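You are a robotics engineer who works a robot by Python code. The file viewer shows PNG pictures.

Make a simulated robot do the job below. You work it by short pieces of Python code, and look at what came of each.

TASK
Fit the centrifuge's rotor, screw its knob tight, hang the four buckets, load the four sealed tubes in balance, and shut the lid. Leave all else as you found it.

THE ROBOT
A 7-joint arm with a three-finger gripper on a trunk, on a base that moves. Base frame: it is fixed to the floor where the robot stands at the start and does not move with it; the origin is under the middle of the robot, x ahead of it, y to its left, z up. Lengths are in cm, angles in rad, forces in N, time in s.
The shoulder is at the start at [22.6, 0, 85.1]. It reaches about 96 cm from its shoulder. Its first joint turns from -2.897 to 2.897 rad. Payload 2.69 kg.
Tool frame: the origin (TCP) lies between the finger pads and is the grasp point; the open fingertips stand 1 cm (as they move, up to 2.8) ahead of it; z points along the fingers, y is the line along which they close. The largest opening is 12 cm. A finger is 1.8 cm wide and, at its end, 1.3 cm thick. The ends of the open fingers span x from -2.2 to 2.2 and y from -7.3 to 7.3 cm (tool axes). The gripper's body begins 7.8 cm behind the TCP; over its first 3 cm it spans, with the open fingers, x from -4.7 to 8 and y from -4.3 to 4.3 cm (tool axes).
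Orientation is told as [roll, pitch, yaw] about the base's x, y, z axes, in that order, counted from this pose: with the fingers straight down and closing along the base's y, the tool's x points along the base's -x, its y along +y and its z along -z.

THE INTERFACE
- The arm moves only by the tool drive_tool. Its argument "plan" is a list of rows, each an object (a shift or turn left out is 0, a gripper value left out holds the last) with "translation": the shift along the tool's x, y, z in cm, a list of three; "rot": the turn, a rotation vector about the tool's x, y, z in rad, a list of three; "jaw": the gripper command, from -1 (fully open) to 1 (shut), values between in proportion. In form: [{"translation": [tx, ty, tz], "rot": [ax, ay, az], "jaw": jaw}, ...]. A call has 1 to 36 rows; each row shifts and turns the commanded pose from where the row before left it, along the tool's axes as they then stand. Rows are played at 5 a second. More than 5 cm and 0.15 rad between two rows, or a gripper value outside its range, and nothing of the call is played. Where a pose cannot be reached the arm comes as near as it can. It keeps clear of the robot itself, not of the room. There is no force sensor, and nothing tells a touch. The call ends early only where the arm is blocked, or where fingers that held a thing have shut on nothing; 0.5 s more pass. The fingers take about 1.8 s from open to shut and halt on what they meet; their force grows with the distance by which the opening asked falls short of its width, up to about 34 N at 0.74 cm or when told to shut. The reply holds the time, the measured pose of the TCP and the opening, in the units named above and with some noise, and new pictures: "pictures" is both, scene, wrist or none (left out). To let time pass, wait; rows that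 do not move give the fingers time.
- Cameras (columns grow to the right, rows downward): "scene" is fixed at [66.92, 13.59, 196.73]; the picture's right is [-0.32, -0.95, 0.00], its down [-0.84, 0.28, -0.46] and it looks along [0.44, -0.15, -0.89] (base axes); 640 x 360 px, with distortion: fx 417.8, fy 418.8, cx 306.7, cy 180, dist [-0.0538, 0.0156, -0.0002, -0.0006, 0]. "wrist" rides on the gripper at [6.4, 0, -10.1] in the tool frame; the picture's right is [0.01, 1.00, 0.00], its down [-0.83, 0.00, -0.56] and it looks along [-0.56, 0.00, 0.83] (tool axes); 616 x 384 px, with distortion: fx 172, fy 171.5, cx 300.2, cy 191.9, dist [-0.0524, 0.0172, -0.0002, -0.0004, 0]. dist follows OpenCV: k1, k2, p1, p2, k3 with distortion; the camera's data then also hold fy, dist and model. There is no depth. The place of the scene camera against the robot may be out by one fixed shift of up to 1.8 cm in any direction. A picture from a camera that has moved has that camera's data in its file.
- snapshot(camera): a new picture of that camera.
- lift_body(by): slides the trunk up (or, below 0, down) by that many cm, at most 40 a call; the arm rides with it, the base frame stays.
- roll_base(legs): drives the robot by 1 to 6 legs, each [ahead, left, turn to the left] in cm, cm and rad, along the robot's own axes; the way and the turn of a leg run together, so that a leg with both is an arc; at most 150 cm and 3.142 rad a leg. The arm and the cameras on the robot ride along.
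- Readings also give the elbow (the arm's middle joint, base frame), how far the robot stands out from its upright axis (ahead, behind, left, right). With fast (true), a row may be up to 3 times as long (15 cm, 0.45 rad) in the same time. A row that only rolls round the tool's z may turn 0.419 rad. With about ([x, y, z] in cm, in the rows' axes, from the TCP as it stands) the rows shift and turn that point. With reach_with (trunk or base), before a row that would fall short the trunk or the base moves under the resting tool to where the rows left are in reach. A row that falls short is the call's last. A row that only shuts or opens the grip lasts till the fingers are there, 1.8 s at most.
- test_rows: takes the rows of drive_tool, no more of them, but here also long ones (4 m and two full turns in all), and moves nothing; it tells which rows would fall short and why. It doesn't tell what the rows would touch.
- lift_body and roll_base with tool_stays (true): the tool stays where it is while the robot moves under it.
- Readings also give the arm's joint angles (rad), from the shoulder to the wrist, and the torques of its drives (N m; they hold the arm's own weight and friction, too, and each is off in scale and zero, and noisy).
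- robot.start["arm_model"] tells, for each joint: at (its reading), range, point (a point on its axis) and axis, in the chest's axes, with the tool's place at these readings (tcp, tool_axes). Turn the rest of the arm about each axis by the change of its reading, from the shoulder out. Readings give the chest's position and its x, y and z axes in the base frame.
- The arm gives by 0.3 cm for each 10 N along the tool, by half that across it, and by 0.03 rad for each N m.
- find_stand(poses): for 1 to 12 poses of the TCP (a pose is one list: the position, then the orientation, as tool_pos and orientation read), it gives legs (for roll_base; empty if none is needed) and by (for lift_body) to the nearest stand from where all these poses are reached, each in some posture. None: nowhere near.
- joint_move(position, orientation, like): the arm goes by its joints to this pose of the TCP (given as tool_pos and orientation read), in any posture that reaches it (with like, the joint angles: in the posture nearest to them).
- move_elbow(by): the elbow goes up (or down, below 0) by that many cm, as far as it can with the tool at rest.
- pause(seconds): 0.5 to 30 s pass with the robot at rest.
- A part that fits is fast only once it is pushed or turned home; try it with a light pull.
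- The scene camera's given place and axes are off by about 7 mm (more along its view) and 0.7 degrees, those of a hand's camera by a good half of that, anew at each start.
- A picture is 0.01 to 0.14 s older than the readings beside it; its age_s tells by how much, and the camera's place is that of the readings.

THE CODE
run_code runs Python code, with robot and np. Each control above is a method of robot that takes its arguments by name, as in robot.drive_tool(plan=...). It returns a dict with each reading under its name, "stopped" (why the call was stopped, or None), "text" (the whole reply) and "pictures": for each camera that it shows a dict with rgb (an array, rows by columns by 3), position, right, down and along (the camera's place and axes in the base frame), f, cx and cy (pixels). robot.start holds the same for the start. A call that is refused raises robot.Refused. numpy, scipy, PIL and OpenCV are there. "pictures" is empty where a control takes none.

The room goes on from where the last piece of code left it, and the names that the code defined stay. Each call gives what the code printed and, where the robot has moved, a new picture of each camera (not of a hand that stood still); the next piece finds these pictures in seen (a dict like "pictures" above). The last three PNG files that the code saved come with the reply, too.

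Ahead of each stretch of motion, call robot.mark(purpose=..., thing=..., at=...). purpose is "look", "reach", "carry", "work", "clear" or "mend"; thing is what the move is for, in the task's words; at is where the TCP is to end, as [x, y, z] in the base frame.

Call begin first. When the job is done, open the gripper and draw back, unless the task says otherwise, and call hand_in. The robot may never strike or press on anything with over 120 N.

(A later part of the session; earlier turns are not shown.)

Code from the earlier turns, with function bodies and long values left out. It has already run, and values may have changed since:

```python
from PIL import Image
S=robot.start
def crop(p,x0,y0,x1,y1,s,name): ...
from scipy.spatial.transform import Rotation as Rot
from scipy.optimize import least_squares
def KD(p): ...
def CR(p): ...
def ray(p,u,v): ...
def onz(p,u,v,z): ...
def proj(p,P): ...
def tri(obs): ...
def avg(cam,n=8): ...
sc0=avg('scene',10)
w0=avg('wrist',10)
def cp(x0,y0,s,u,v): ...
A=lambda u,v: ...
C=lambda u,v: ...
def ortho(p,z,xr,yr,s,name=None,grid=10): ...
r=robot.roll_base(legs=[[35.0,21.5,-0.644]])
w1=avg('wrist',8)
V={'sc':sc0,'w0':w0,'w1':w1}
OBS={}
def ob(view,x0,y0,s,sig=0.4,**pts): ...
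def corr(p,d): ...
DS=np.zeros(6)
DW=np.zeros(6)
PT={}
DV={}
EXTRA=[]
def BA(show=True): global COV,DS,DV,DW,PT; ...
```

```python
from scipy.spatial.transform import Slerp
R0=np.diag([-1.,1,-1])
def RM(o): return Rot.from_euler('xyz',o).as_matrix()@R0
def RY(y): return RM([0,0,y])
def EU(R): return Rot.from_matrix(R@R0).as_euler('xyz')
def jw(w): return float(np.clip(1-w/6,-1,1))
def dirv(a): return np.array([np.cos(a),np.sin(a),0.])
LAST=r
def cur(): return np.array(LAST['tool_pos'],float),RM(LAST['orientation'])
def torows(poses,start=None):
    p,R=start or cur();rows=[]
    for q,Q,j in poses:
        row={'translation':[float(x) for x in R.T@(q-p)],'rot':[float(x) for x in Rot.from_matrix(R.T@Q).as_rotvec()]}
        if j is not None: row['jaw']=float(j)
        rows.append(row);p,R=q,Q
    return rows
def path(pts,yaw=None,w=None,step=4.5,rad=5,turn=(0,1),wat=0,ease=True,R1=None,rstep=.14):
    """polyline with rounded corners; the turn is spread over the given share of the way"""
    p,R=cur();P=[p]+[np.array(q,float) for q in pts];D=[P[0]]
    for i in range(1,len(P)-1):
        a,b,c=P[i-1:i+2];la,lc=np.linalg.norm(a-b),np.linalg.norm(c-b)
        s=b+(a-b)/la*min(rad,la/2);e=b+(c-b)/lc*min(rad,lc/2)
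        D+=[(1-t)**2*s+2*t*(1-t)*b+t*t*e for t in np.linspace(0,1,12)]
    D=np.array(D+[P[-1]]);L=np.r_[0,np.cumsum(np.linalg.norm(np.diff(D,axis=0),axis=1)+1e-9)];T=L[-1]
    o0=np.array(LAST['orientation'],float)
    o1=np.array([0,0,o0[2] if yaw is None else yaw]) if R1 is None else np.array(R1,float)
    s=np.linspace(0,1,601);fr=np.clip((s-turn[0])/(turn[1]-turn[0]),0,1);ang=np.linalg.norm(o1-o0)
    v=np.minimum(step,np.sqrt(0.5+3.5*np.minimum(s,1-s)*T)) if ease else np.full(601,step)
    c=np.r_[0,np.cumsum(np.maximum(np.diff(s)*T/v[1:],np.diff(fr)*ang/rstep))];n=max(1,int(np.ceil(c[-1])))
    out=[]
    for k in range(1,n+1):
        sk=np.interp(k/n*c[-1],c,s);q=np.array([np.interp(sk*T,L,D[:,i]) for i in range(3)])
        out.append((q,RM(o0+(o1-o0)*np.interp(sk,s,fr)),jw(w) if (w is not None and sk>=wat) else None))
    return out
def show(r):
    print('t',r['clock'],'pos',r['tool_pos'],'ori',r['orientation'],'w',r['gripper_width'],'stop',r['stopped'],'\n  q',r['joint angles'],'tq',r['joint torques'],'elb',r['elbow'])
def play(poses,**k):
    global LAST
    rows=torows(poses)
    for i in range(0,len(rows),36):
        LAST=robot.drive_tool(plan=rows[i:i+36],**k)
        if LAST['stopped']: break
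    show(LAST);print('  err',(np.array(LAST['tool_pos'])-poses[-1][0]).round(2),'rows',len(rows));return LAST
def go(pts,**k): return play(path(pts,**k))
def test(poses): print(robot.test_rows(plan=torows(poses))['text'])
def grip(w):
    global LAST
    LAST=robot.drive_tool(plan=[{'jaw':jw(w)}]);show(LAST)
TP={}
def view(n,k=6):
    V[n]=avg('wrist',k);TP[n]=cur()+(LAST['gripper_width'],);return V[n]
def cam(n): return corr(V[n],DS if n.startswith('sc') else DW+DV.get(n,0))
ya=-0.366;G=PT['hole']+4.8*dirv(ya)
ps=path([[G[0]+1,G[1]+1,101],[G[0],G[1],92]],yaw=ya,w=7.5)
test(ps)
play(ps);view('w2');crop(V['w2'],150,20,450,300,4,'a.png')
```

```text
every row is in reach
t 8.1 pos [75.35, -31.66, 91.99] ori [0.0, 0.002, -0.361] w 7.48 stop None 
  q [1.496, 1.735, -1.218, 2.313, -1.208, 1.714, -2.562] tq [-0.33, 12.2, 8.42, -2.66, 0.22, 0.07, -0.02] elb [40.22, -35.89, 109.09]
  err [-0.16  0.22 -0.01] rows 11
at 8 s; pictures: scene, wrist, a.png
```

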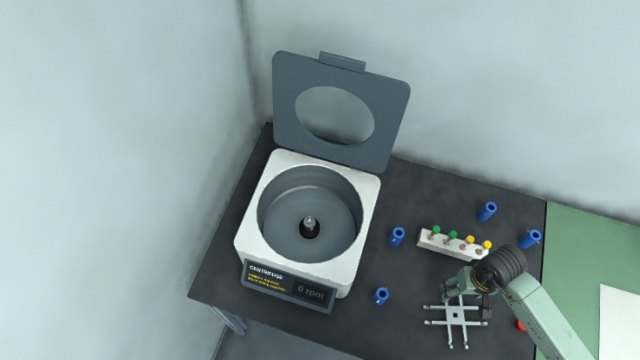

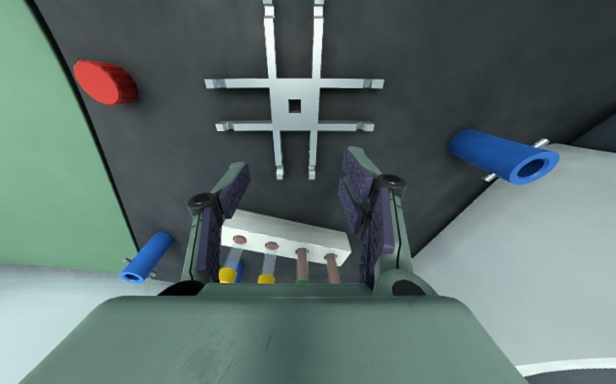

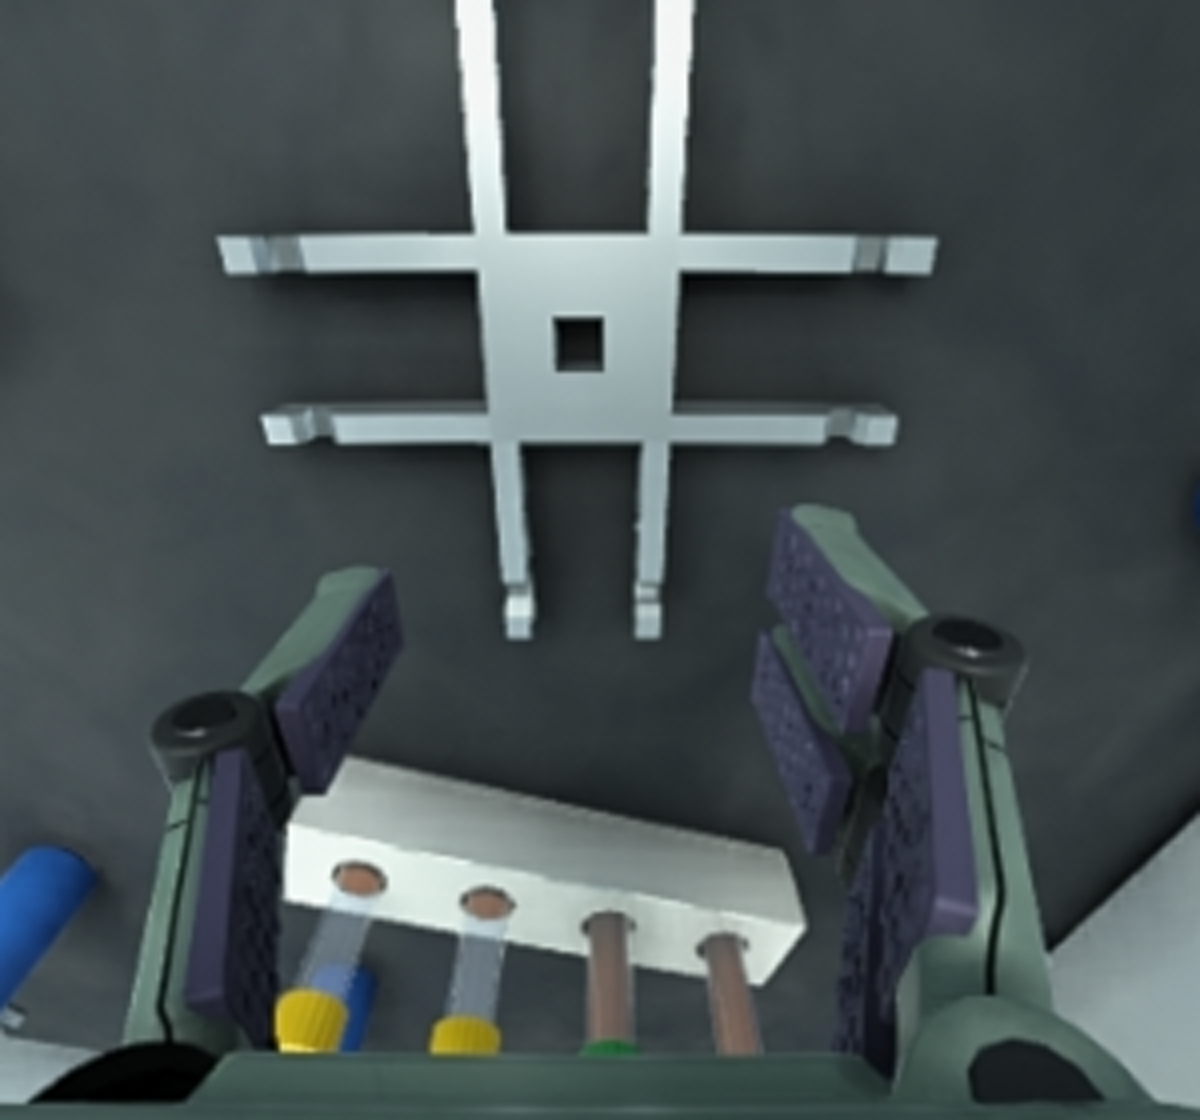

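```python
ob('w2',150,20,4,hole=(579,344),rN=(238,255),rF=(279,430),lN=(917,256),lF=(879,430),fR=(519,629),fL=(648,629),rbl=(784,850))
crop(V['w2'],60,50,160,120,10,'a.png')
crop(V['w2'],440,115,570,195,9,'b.png')
im=np.vstack([np.hstack([w1['rgb'][140:270,150:240],w1['rgb'][140:270,355:445]]),np.hstack([V['w2']['rgb'][130:250,190:280],V['w2']['rgb'][130:250,320:410]])])
crop(im,0,0,180,250,6,'c.png')
for n,rr in (('w0',S),('w1',r),('w2',LAST)):
    R=RM(rr['orientation']);print(R.T@(V[n]['position']-np.array(rr['tool_pos'])),Rot.from_matrix(R.T@CR(V[n])).as_rotvec())
print(seen['wrist']['position'],V['w2']['position'],robot.snapshot(camera='wrist')['pictures']['wrist']['position'])
```

```text
[  6.47  -0.02 -10.21] [-0.4646817  -0.46153853  1.51864898]
[  6.71748159   0.08737059 -10.17664029] [-0.46320637 -0.45944272  1.51520425]
[  6.43430786   0.05826675 -10.14715169] [-0.46173867 -0.46003768  1.51870947]
[ 69.37 -29.34 102.15] [ 69.37 -29.34 102.15] [ 69.37 -29.34 102.15]
at 8 s; pictures: a.png, b.png, c.png
```

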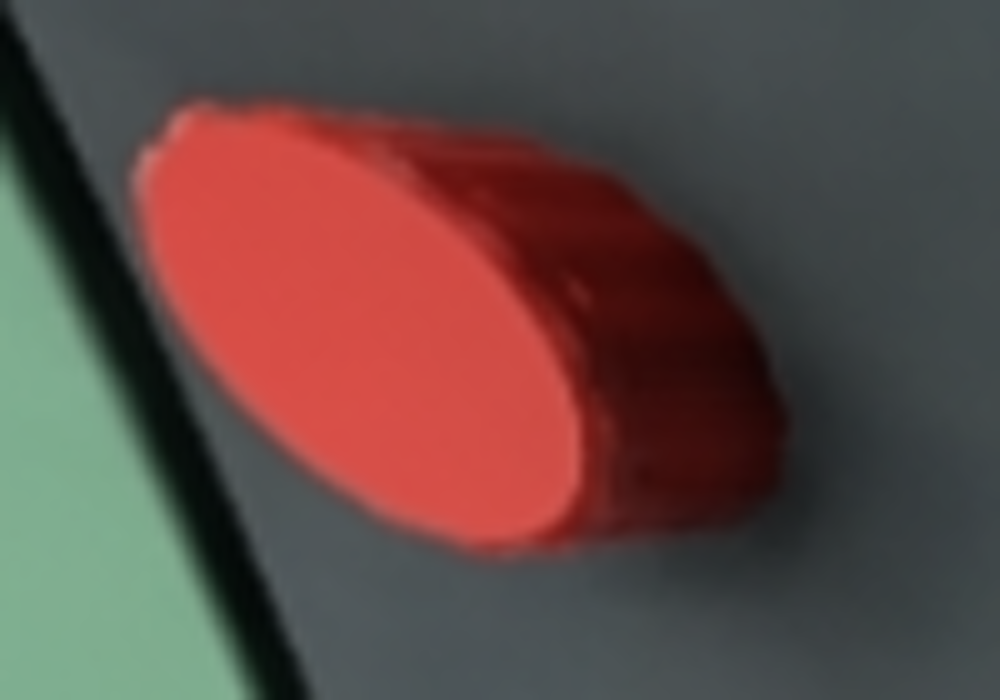

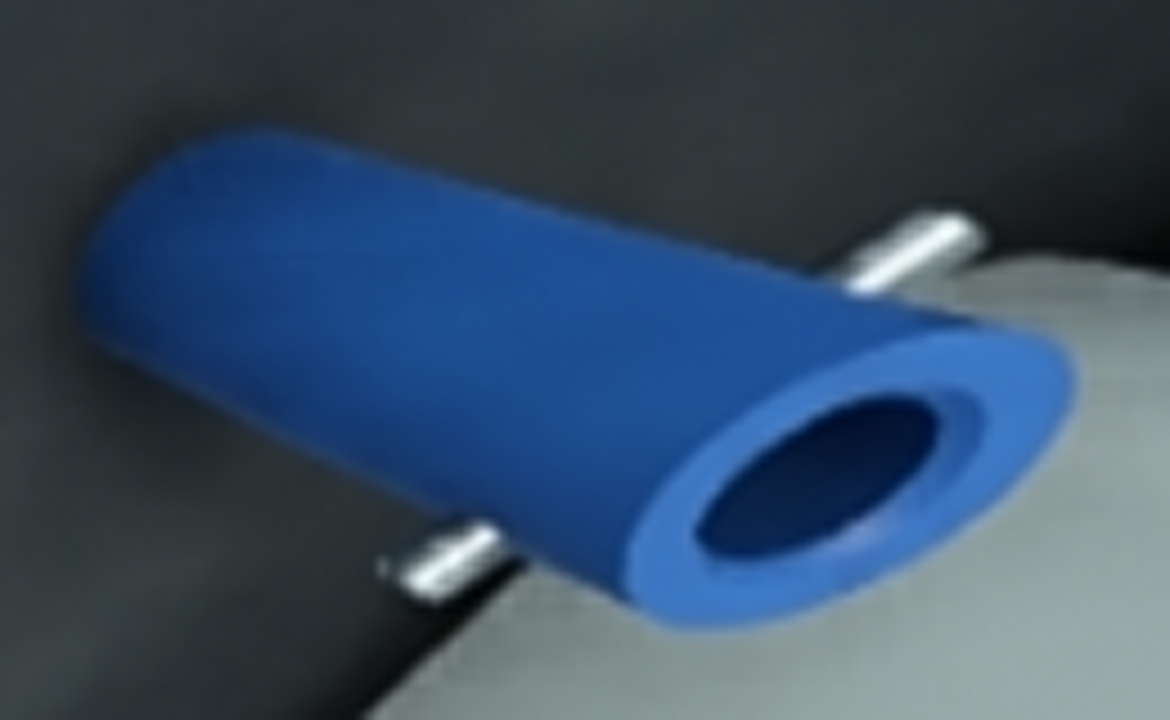

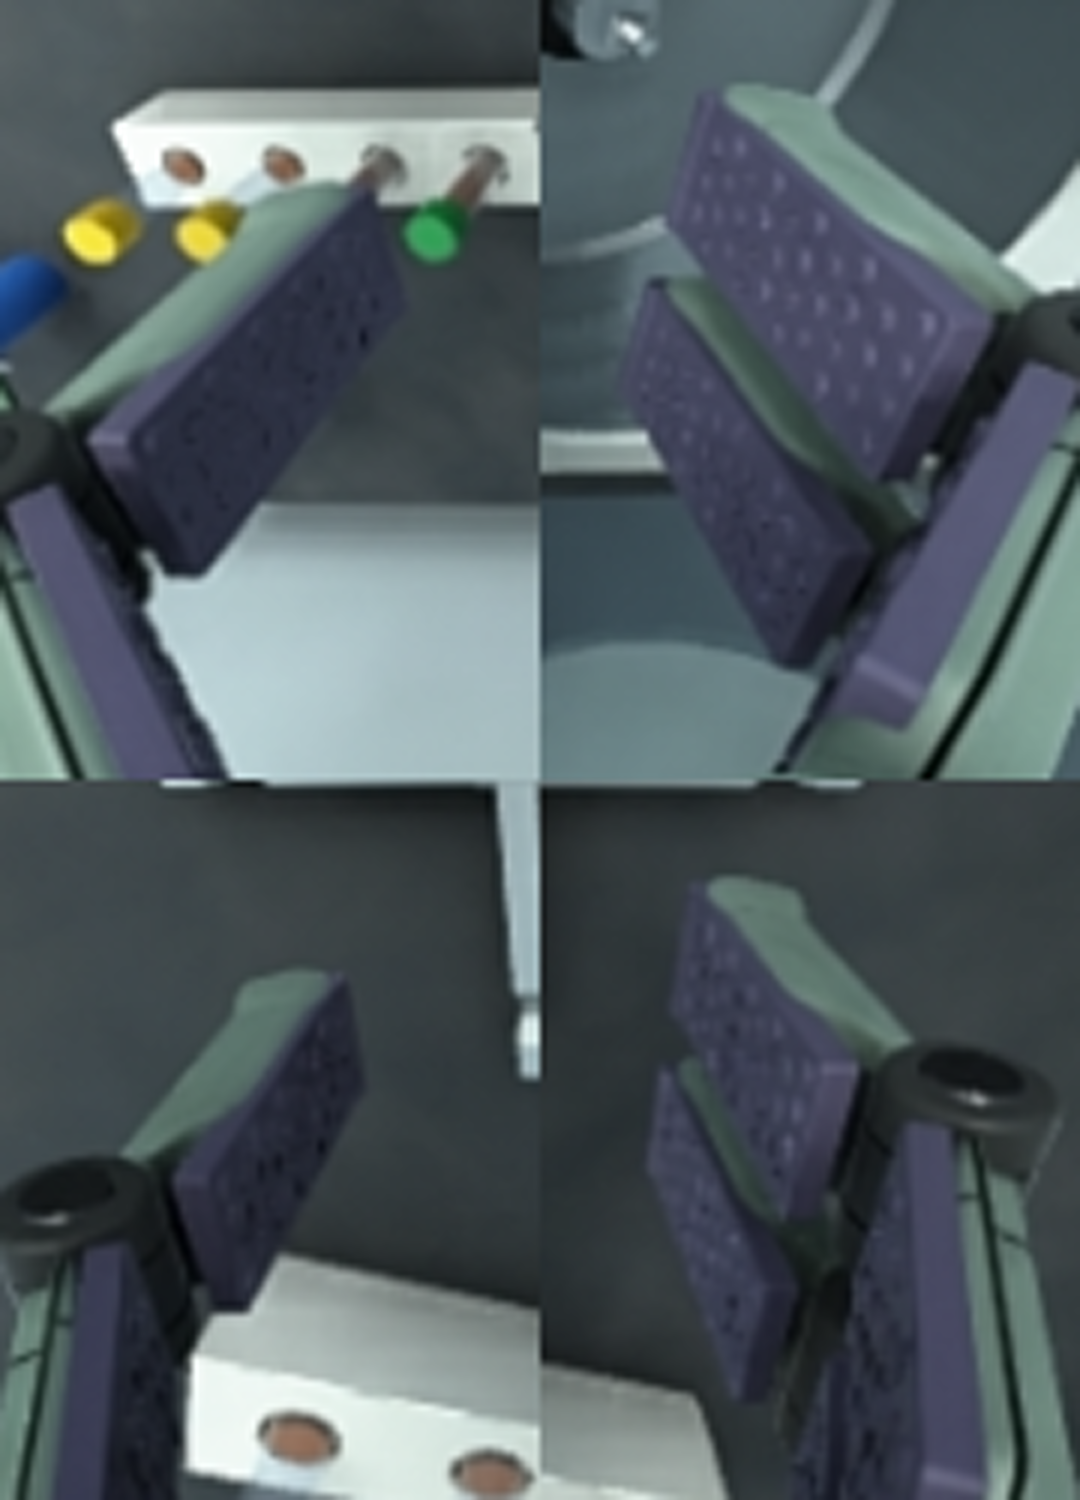

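```python
CT=np.array([6.44,0.02,-10.15]);RT=Rot.from_rotvec([-0.4632,-0.4607,1.5183]).as_matrix()
def toolcam(dw=None,p=None):
    q=dict(p or w0);q['position']=CT;q['right'],q['down'],q['along']=RT.T
    return corr(q,DW if dw is None else dw)
F1=[((.9,-6),cp(150,140,6,378,185)),((-.9,-6),cp(150,140,6,408,298))]+[((x,6),cp(355,140,6,u-540,v)) for x,u,v in[(2.2,700,88),(.4,665,222),(-.4,648,280),(-2.2,617,392)]]
F2=[((.9,-3.74),cp(190,130,6,348,192)),((-.9,-3.74),cp(190,130,6,368,305))]+[((x,3.74),cp(320,130,6,u-540,v-780)) for x,u,v in[(2.2,690,882),(.4,668,1012),(-.4,660,1068),(-2.2,645,1168)]]
BA(['hole','rbl','rbr'])
def ony(c,uv,y):
    o,d=ray(c,*uv);return o+d*(y-o[1])/d[1]
for F in(F1,F2):
    for (x,y),uv in F: print(x,y,ony(toolcam(),uv,y).round(2))
def ff(dw):
    c=toolcam(dw);a=np.array([ony(c,uv,y) for (x,y),uv in F1]);b=np.array([ony(c,uv,y) for (x,y),uv in F2])
    e1=proj(c,[[x,y,a[:,2].mean()] for (x,y),uv in F1])-[uv for _,uv in F1]
    e2=proj(c,[[x,y,b[:,2].mean()] for (x,y),uv in F2])-[uv for _,uv in F2]
    return np.r_[e1.ravel()/.7,e2.ravel()/.7,(a[:,2].mean()-1.0)/.15]
EXTRA=[lambda P,dw:ff(dw)]
BA()
for F in(F1,F2):
    for (x,y),uv in F: print(x,y,ony(toolcam(),uv,y).round(2))
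print(ff(DW).round(1))
```

```text
DS [ 0.6419  0.7079 -0.0737  0.0026  0.003   0.0008] 
DW [ 0.4981 -0.0248 -0.0663 -0.0078  0.0039 -0.0032] 
 sd [0.2324 0.2109 0.2996 0.0041 0.002  0.0026] rms 0.21
big {}
hole [ 71.46 -30.14  83.61] [0.22 0.24 0.34]
rbl [ 92.66 -29.17  82.1 ] [0.24 0.27 0.35]
rbr [ 81.2  -44.25  82.12] [0.22 0.29 0.38]
0.9 -6 [ 0.6  -6.    1.29]
-0.9 -6 [-1.03 -6.    1.18]
2.2 6 [2.24 6.   0.6 ]
0.4 6 [0.56 6.   0.54]
-0.4 6 [-0.27  6.    0.55]
-2.2 6 [-2.02  6.    0.52]
0.9 -3.74 [ 0.61 -3.74  2.86]
-0.9 -3.74 [-1.2  -3.74  2.88]
2.2 3.74 [2.35 3.74 1.69]
0.4 3.74 [0.58 3.74 1.79]
-0.4 3.74 [-0.23  3.74  1.76]
-2.2 3.74 [-1.84  3.74  1.73]
DS [ 0.7381  0.8271  0.055   0.0023  0.0036 -0.    ] 
DW [ 0.3381 -0.1225 -0.0454 -0.0075  0.0035 -0.004 ] 
 sd [0.0352 0.0851 0.1141 0.003  0.002  0.0017] rms 0.21
big {}
b1 [ 81.89 -12.76  89.61] [0.09 0.12 0.46]
b2 [ 95.59 -23.48  89.58] [0.28 0.47 1.12]
b4 [ 82.74 -58.84  89.81] [0.12 0.32 0.35]
collar [105.77  -1.27  90.87] [0.31 0.11 0.63]
fL [ 79.47 -31.16  83.57] [0.08 0.07 0.19]
fR [ 78.07 -34.86  83.63] [0.08 0.08 0.2 ]
g1 [ 92.57 -32.57  92.44] [0.1  0.14 0.23]
g2 [ 89.76 -36.14  92.53] [0.13 0.16 0.22]
hole [ 71.33 -30.26  83.59] [0.07 0.06 0.19]
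knob [ 63.34 -46.1   84.39] [0.13 0.2  0.3 ]
lF [ 75.95 -23.57  83.49] [0.07 0.06 0.17]
lN [ 72.23 -22.15  83.52] [0.07 0.06 0.17]
nL [ 64.54 -25.64  83.54] [0.09 0.1  0.2 ]
nR [ 63.18 -29.37  83.63] [0.09 0.1  0.2 ]
rF [ 70.46 -38.4   83.54] [0.07 0.1  0.22]
rN [ 66.74 -36.97  83.61] [0.07 0.09 0.22]
rbl [ 92.51 -29.28  82.05] [0.11 0.08 0.19]
rbr [ 81.07 -44.34  82.11] [0.1  0.18 0.25]
stud [105.84  -1.33  94.02] [0.3  0.11 0.57]
y1 [ 87.04 -39.78  92.64] [0.12 0.17 0.22]
y2 [ 84.22 -43.34  92.66] [0.09 0.24 0.32]
0.9 -6 [ 0.82 -6.    1.06]
-0.9 -6 [-0.77 -6.    0.96]
2.2 6 [2.18 6.   1.01]
0.4 6 [0.46 6.   0.94]
-0.4 6 [-0.4   6.    0.96]
-2.2 6 [-2.2   6.    0.92]
0.9 -3.74 [ 0.91 -3.74  2.42]
-0.9 -3.74 [-0.82 -3.74  2.44]
2.2 3.74 [2.21 3.74 2.38]
0.4 3.74 [0.35 3.74 2.49]
-0.4 3.74 [-0.5   3.74  2.45]
-2.2 3.74 [-2.19  3.74  2.42]
[-1.2 -0.6  0.7  1.9  0.4 -0.  -0.5  0.7 -0.1 -0.2 -0.3 -0.7  0.1  0.2  0.2  1.1 -0.2 -0.2  0.3 -0.4  0.3 -1.4 -0.1 -0.  -0.2]
at 8 s; pictures: none, as the robot has not moved
```

```python
def rortho(p,c,yaw,half,s,name=None,grid=1):
    """top view round point c, 'up' in the picture is the direction yaw"""
    Q=Rot.from_euler('z',-yaw).as_matrix();q=dict(p);c=np.array(c,float)
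    q['position']=Q@(np.array(p['position'])-c)
    for k in('right','down','along'): q[k]=Q@np.array(p[k])
    return ortho(q,0,(-half,half),(-half,half),s,name,grid)
rortho(cam('w2'),PT['hole'],ya,10,55,'a.png')
c=cam('w2')
print('b1 top',onz(c,*cp(440,115,9,845,475),89.6),'pins',onz(c,*cp(440,115,9,965,225),88),onz(c,*cp(440,115,9,405,585),88))
print('knob',onz(c,*cp(60,50,10,372,338),84.4))
```

```text
b1 top [ 81.70388779 -12.82749535  89.6       ] pins [ 80.51999051 -10.83805008  88.        ] [ 83.2231493  -14.71452023  88.        ]
knob [ 63.31539347 -46.04345632  84.4       ]
at 8 s; pictures: a.png
```

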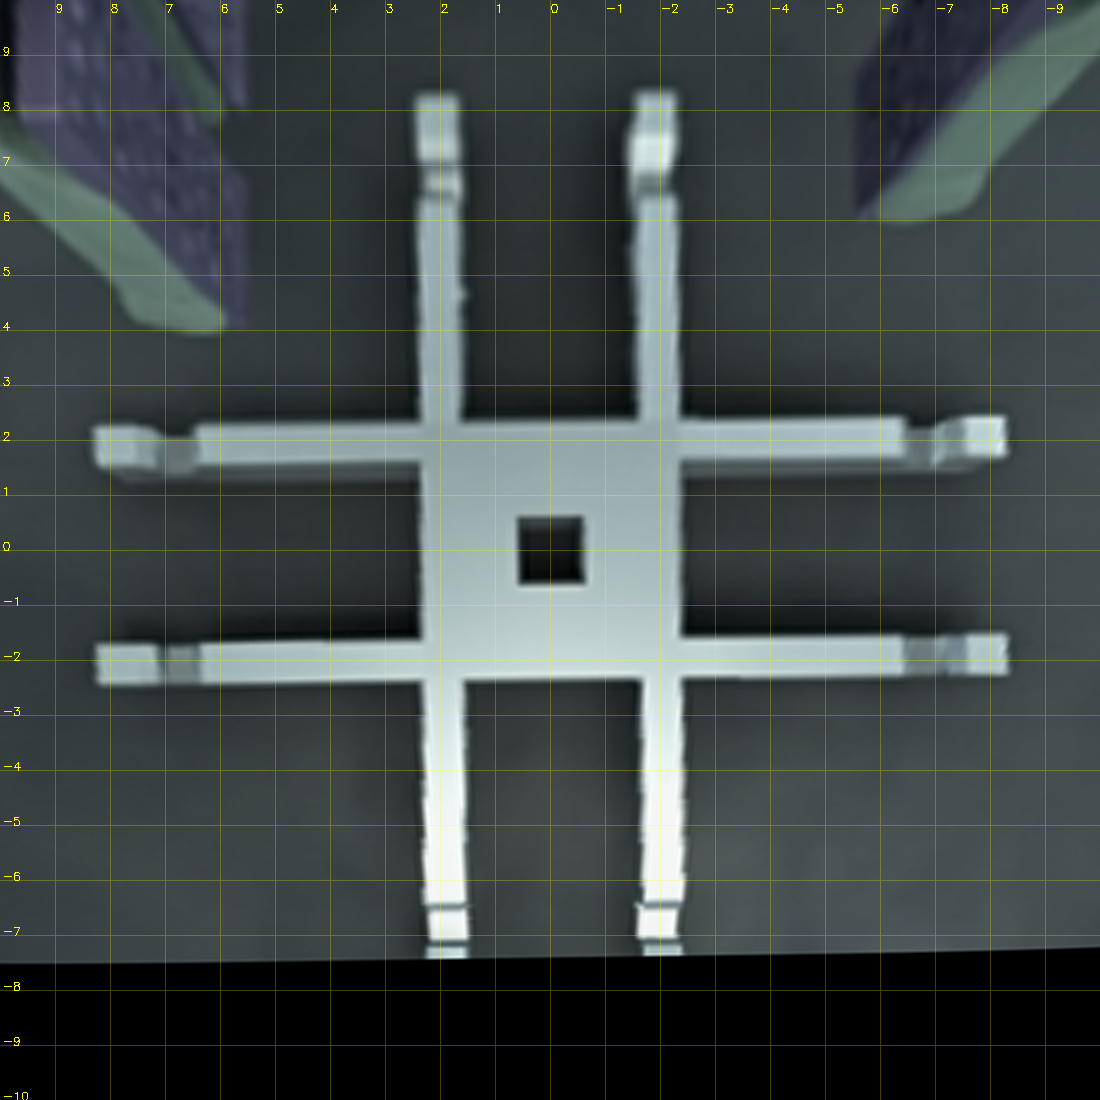

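```python
ya=-0.357;G=PT['hole']+4.85*dirv(ya)
robot.mark(purpose='reach',thing='rotor',at=[float(G[0]),float(G[1]),85.15])
go([[G[0],G[1],88],[G[0],G[1],85.15]],yaw=ya,w=6.0)
view('w3');crop(V['w3'],140,0,460,260,4,'a.png')
rortho(cam('w3'),PT['hole'],ya,10,55,'b.png')
R=cur()[1];print(R.T@(V['w3']['position']-cur()[0]),Rot.from_matrix(R.T@CR(V['w3'])).as_rotvec())
```

```text
t 9.3 pos [76.02, -32.16, 85.01] ori [0.0, 0.003, -0.361] w 5.99 stop None 
  q [1.485, 1.655, -1.398, 2.354, -1.388, 1.635, -2.552] tq [0.12, 11.53, 7.95, -1.4, 0.03, -0.13, 0.01] elb [40.13, -37.01, 105.67]
  err [ 0.15 -0.2  -0.14] rows 4
[  6.62505654   0.13979352 -10.20017076] [-0.46222606 -0.46030952  1.51696389]
at 9 s; pictures: scene, wrist, a.png, b.png
```

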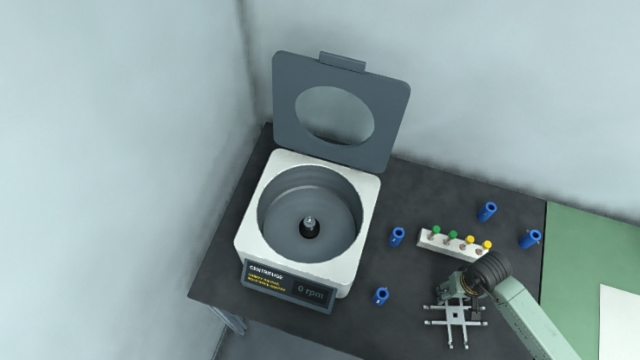

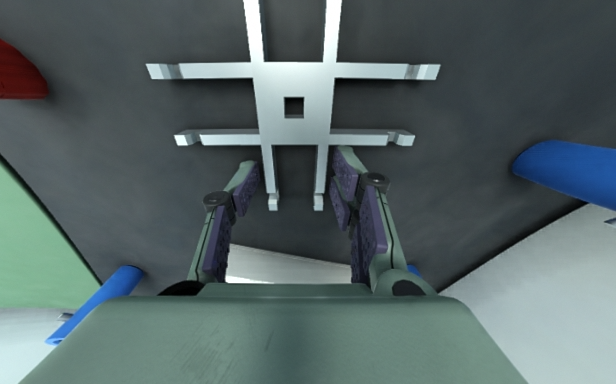

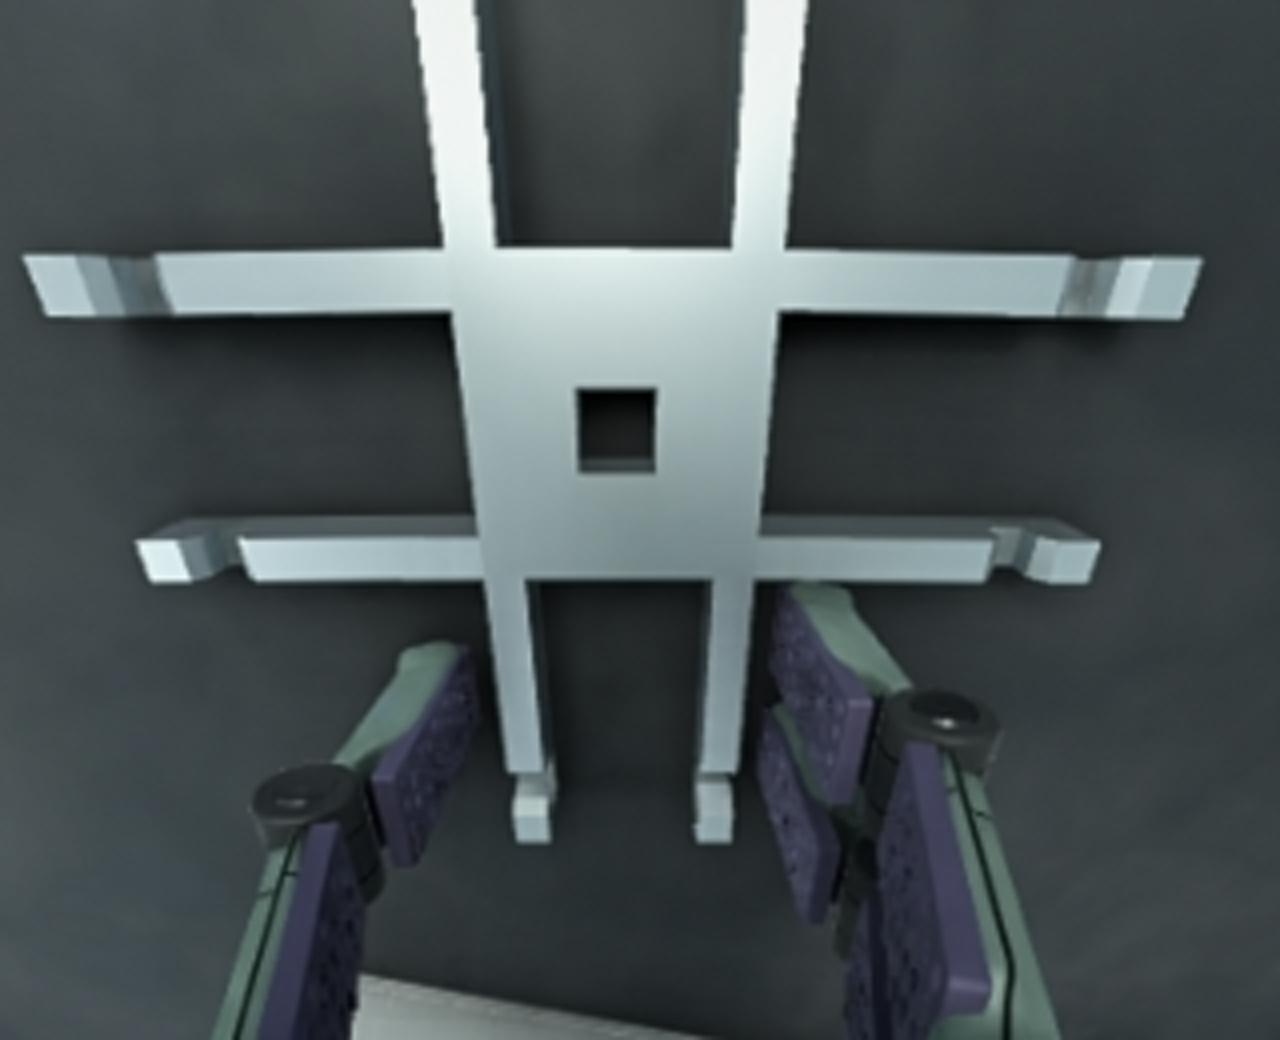

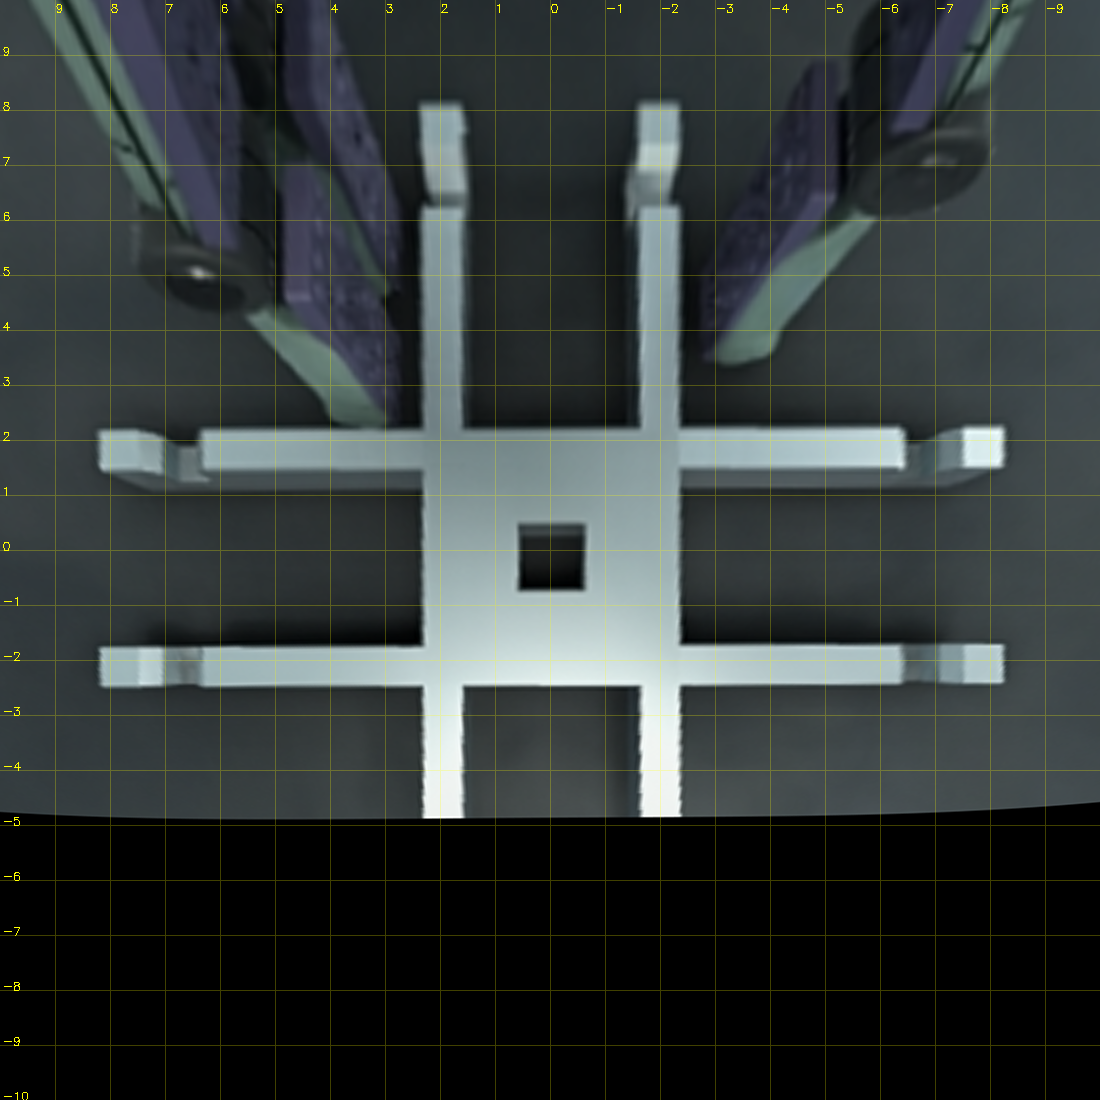

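```python
grip(0)
view('w4');crop(V['w4'],140,0,460,260,4,'a.png')
R=cur()[1];print(R.T@(V['w4']['position']-cur()[0]),V['w4']['position'],V['w3']['position'])
```

```text
t 10.3 pos [76.02, -32.16, 85.01] ori [0.0, 0.002, -0.361] w 4.66 stop None 
  q [1.485, 1.655, -1.398, 2.354, -1.388, 1.635, -2.552] tq [-0.09, 11.81, 8.39, -2.01, 0.27, 0.08, -0.11] elb [40.13, -37.01, 105.67]
[  6.61485306   0.13979352 -10.20679072] [ 69.9  -29.7   95.23] [ 69.9  -29.7   95.23]
at 10 s; pictures: scene, wrist, a.png
```

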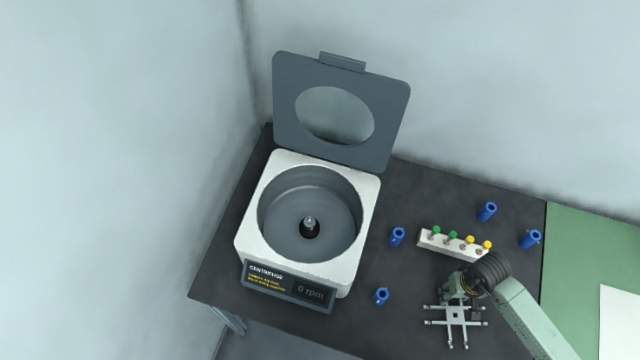

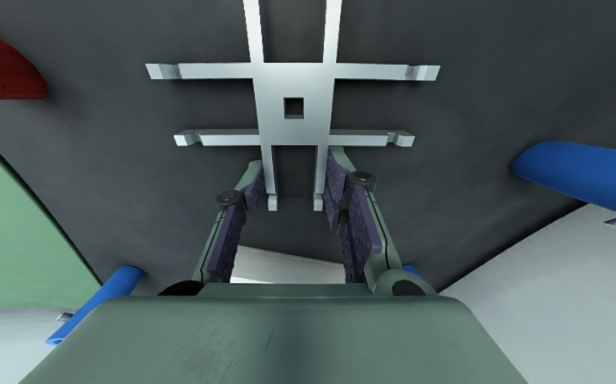

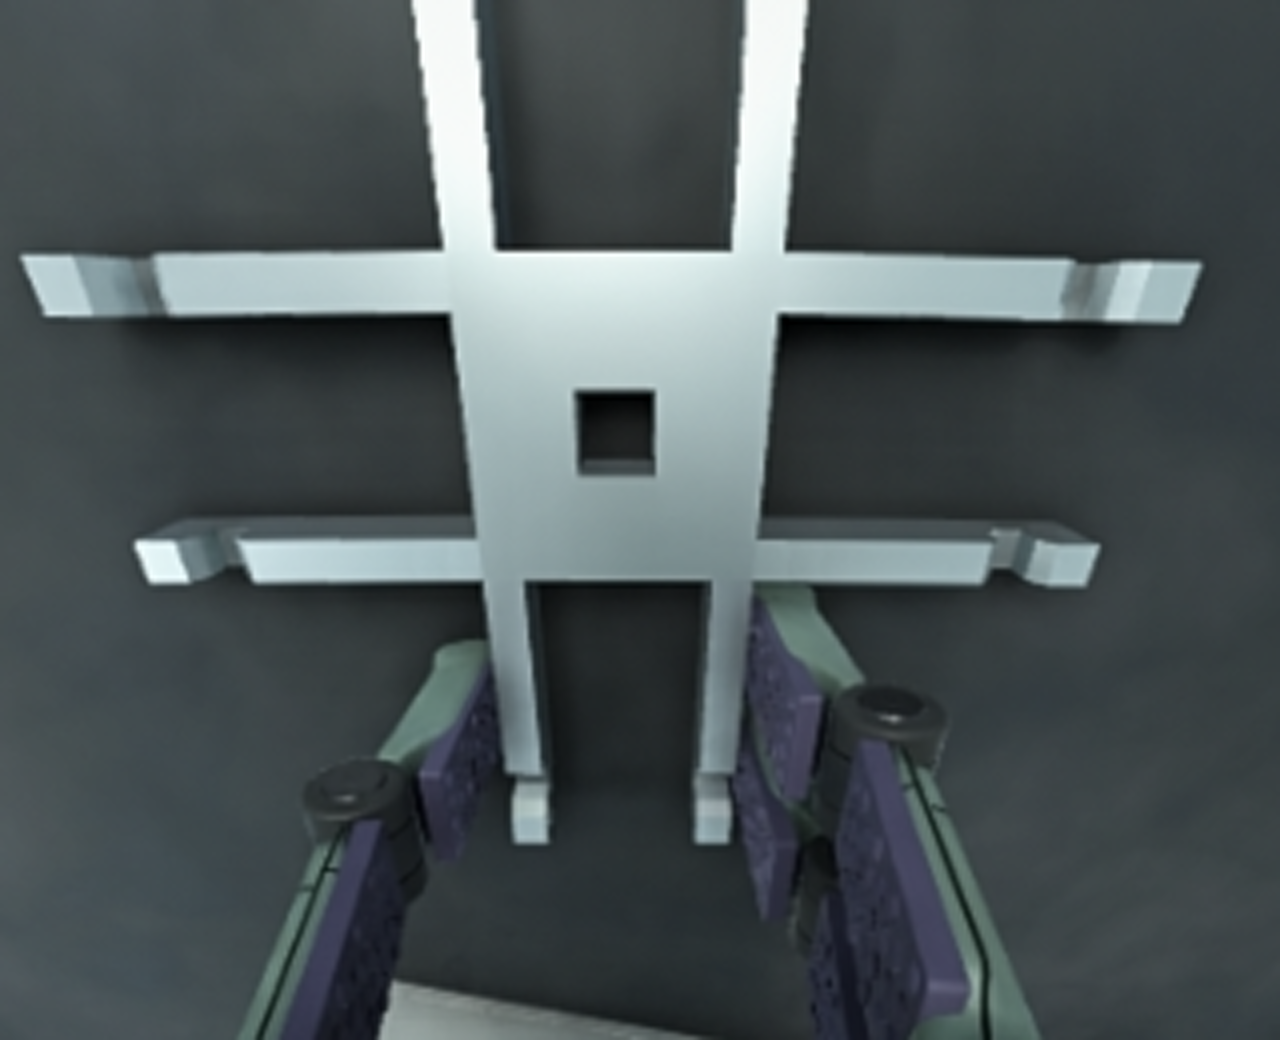

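```python
ob('w3',140,0,4,hole=(617,431),rN=(60,287),rF=(164,562),lN=(1168,289),lF=(1075,562),fR=(533,829),fL=(714,829),rbr=(359,974))
ob('w2',60,50,10,sig=1,knob=(372,338));ob('w2',440,115,9,sig=1,b1=(845,475))
BA(['hole','rbr','rbl','knob','b1','stud','collar'])
sp=PT['stud'].copy()
ims=[]
for z in (95,96,97):
    a=rortho(cam('sc'),[sp[0],sp[1],z],-0.657,20,14,grid=5);b=rortho(cam('w1'),[sp[0],sp[1],z],-0.657,20,14,grid=5)
    ims.append(np.dstack([a[...,1],b[...,1],b[...,1]]))
Image.fromarray(np.hstack(ims)).save('b.png')
yb=-0.657;T=sp-5*dirv(yb)*-1
robot.mark(purpose='carry',thing='rotor',at=[float(T[0]),float(T[1]),94.0])
p=cur()[0];go([[p[0],p[1],94]],step=3)
view('w5');crop(V['w5'],140,0,460,260,4,'a.png')
```

```text
DS [ 0.9404  0.6973 -0.0007  0.0004  0.0013 -0.0001] 
DW [ 0.3366 -0.0913 -0.0381 -0.0049  0.0035 -0.0039] 
 sd [0.0287 0.0823 0.1136 0.0025 0.0015 0.0016] rms 1.06
big {('sc', 'rbr'): array([-2.5, -0. ]), ('w0', 'rbr'): array([0.8, 2.2]), ('w1', 'rbr'): array([ 0.7, -0.8]), ('w3', 'rbr'): array([-11.8,   0. ])}
b1 [ 81.8  -12.71  89.51] [0.07 0.07 0.16]
collar [105.72  -1.21  90.82] [0.31 0.1  0.64]
hole [ 71.26 -30.25  83.52] [0.05 0.04 0.17]
knob [ 63.27 -46.04  84.37] [0.1  0.2  0.26]
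rbl [ 92.46 -29.25  81.96] [0.1  0.07 0.18]
rbr [ 81.11 -43.26  82.77] [0.1  0.23 0.2 ]
stud [105.79  -1.28  93.98] [0.3  0.1  0.57]
t 11.7 pos [75.88, -32.17, 94.26] ori [0.0, -0.003, -0.361] w 4.66 stop None 
  q [1.477, 1.754, -1.169, 2.265, -1.171, 1.747, -2.573] tq [-0.04, 11.62, 8.62, -3.15, 0.07, -0.03, -0.02] elb [40.62, -35.93, 109.92]
  err [-0.14 -0.01  0.26] rows 4
at 12 s; pictures: scene, wrist, b.png, a.png
```

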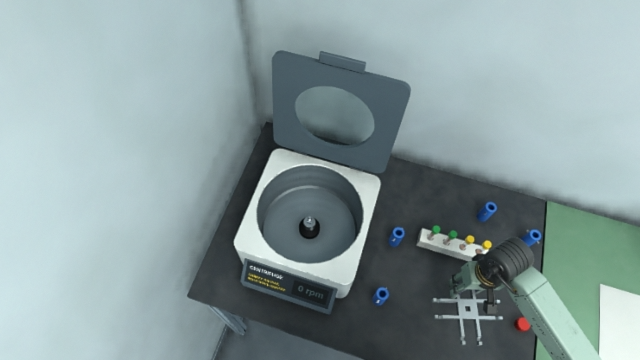

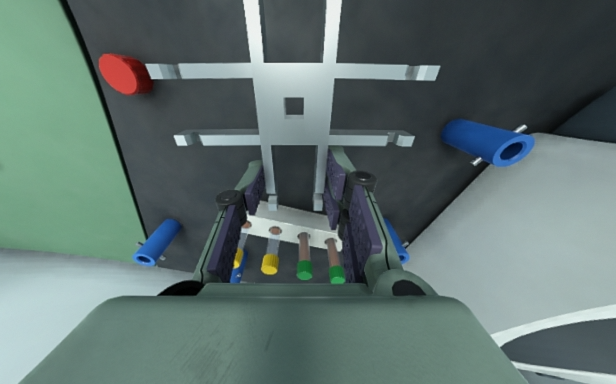

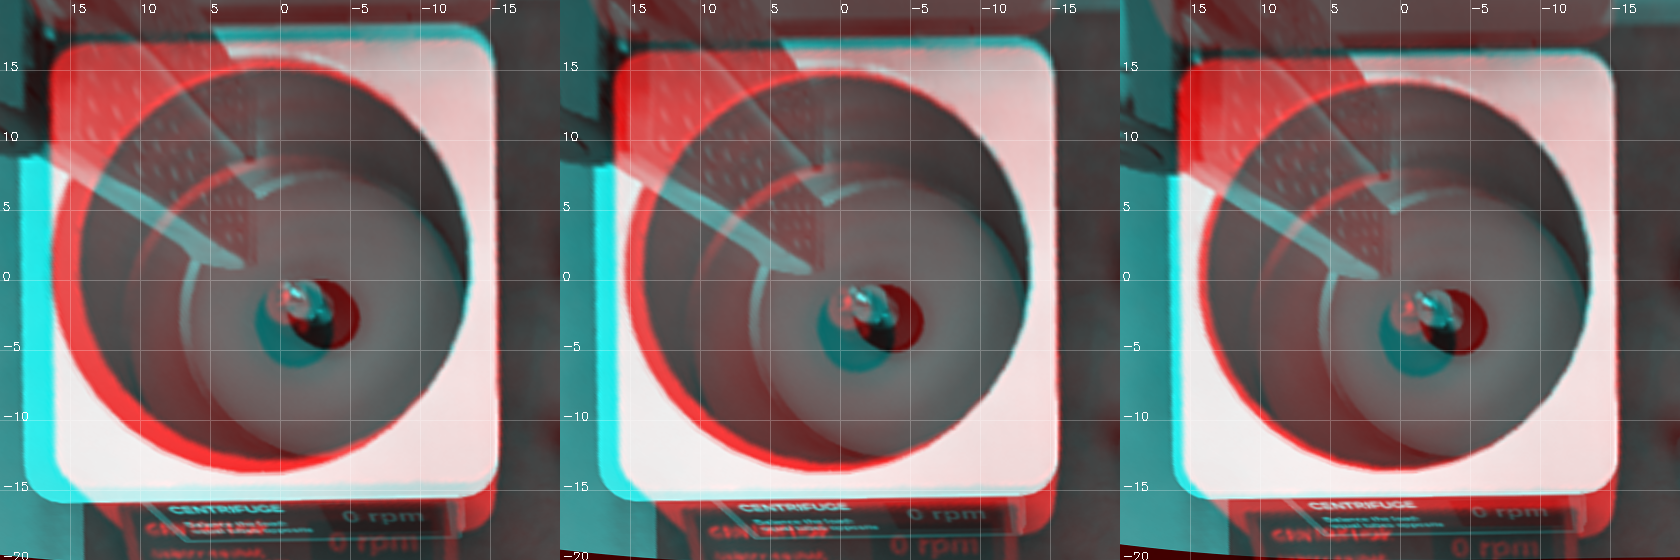

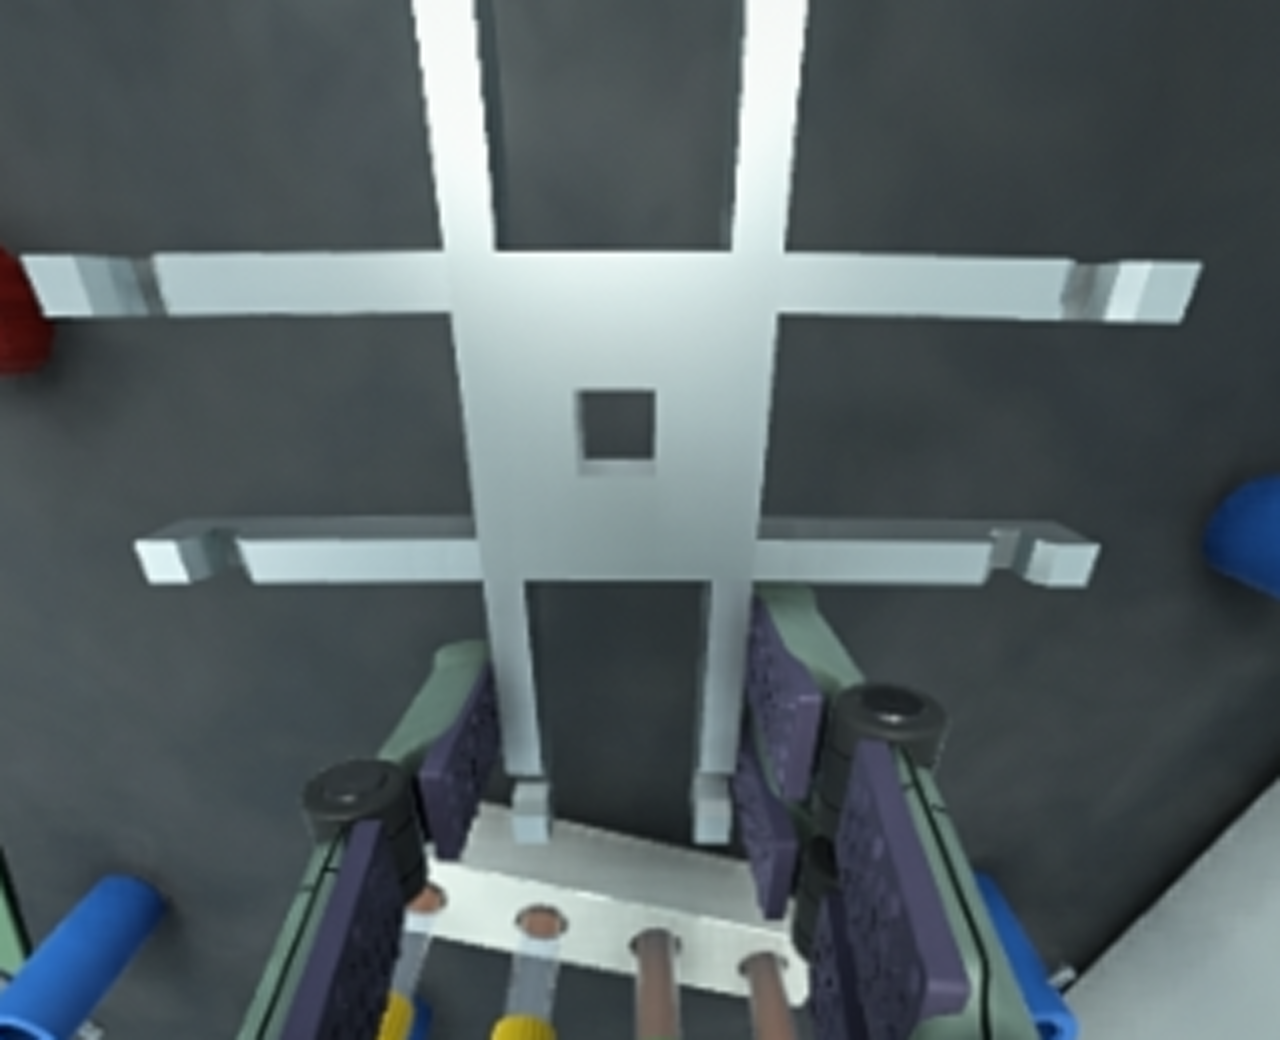

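```python
del OBS[('w3','rbr')]
yb=-0.645;U=dirv(yb);Vv=dirv(yb+np.pi/2)
T=sp+(5.0-1.0)*U-6.8*Vv
p=cur()[0]
ps=path([[p[0]+6,p[1]+3,104],[T[0]-6,T[1]-4,104],[T[0],T[1],102.6]],yaw=yb,step=4,rad=8)
test(ps);play(ps)
view('w6',10);crop(V['w6'],140,0,460,260,4,'a.png')
u,v=proj(cam('w6'),PT['collar'])[0].astype(int);print(u,v)
crop(V['w6'],u-25,v-25,u+25,v+25,20,'b.png')
```

```text
every row is in reach
t 12.7 pos [82.3, -28.21, 102.38] ori [-0.005, -0.005, -0.437] w 1.8 stop stopped in row 4: the held thing left the tool; the commanded pose is now the measured one 
  q [1.265, 1.953, -1.079, 2.091, -0.991, 1.768, -2.377] tq [-0.49, 10.15, 7.58, -4.54, -0.06, -0.08, 0.05] elb [48.4, -36.52, 116.76]
  err [-22.6  -19.1   -0.22] rows 12
506 200
at 13 s; pictures: scene, wrist, a.png, b.png
```

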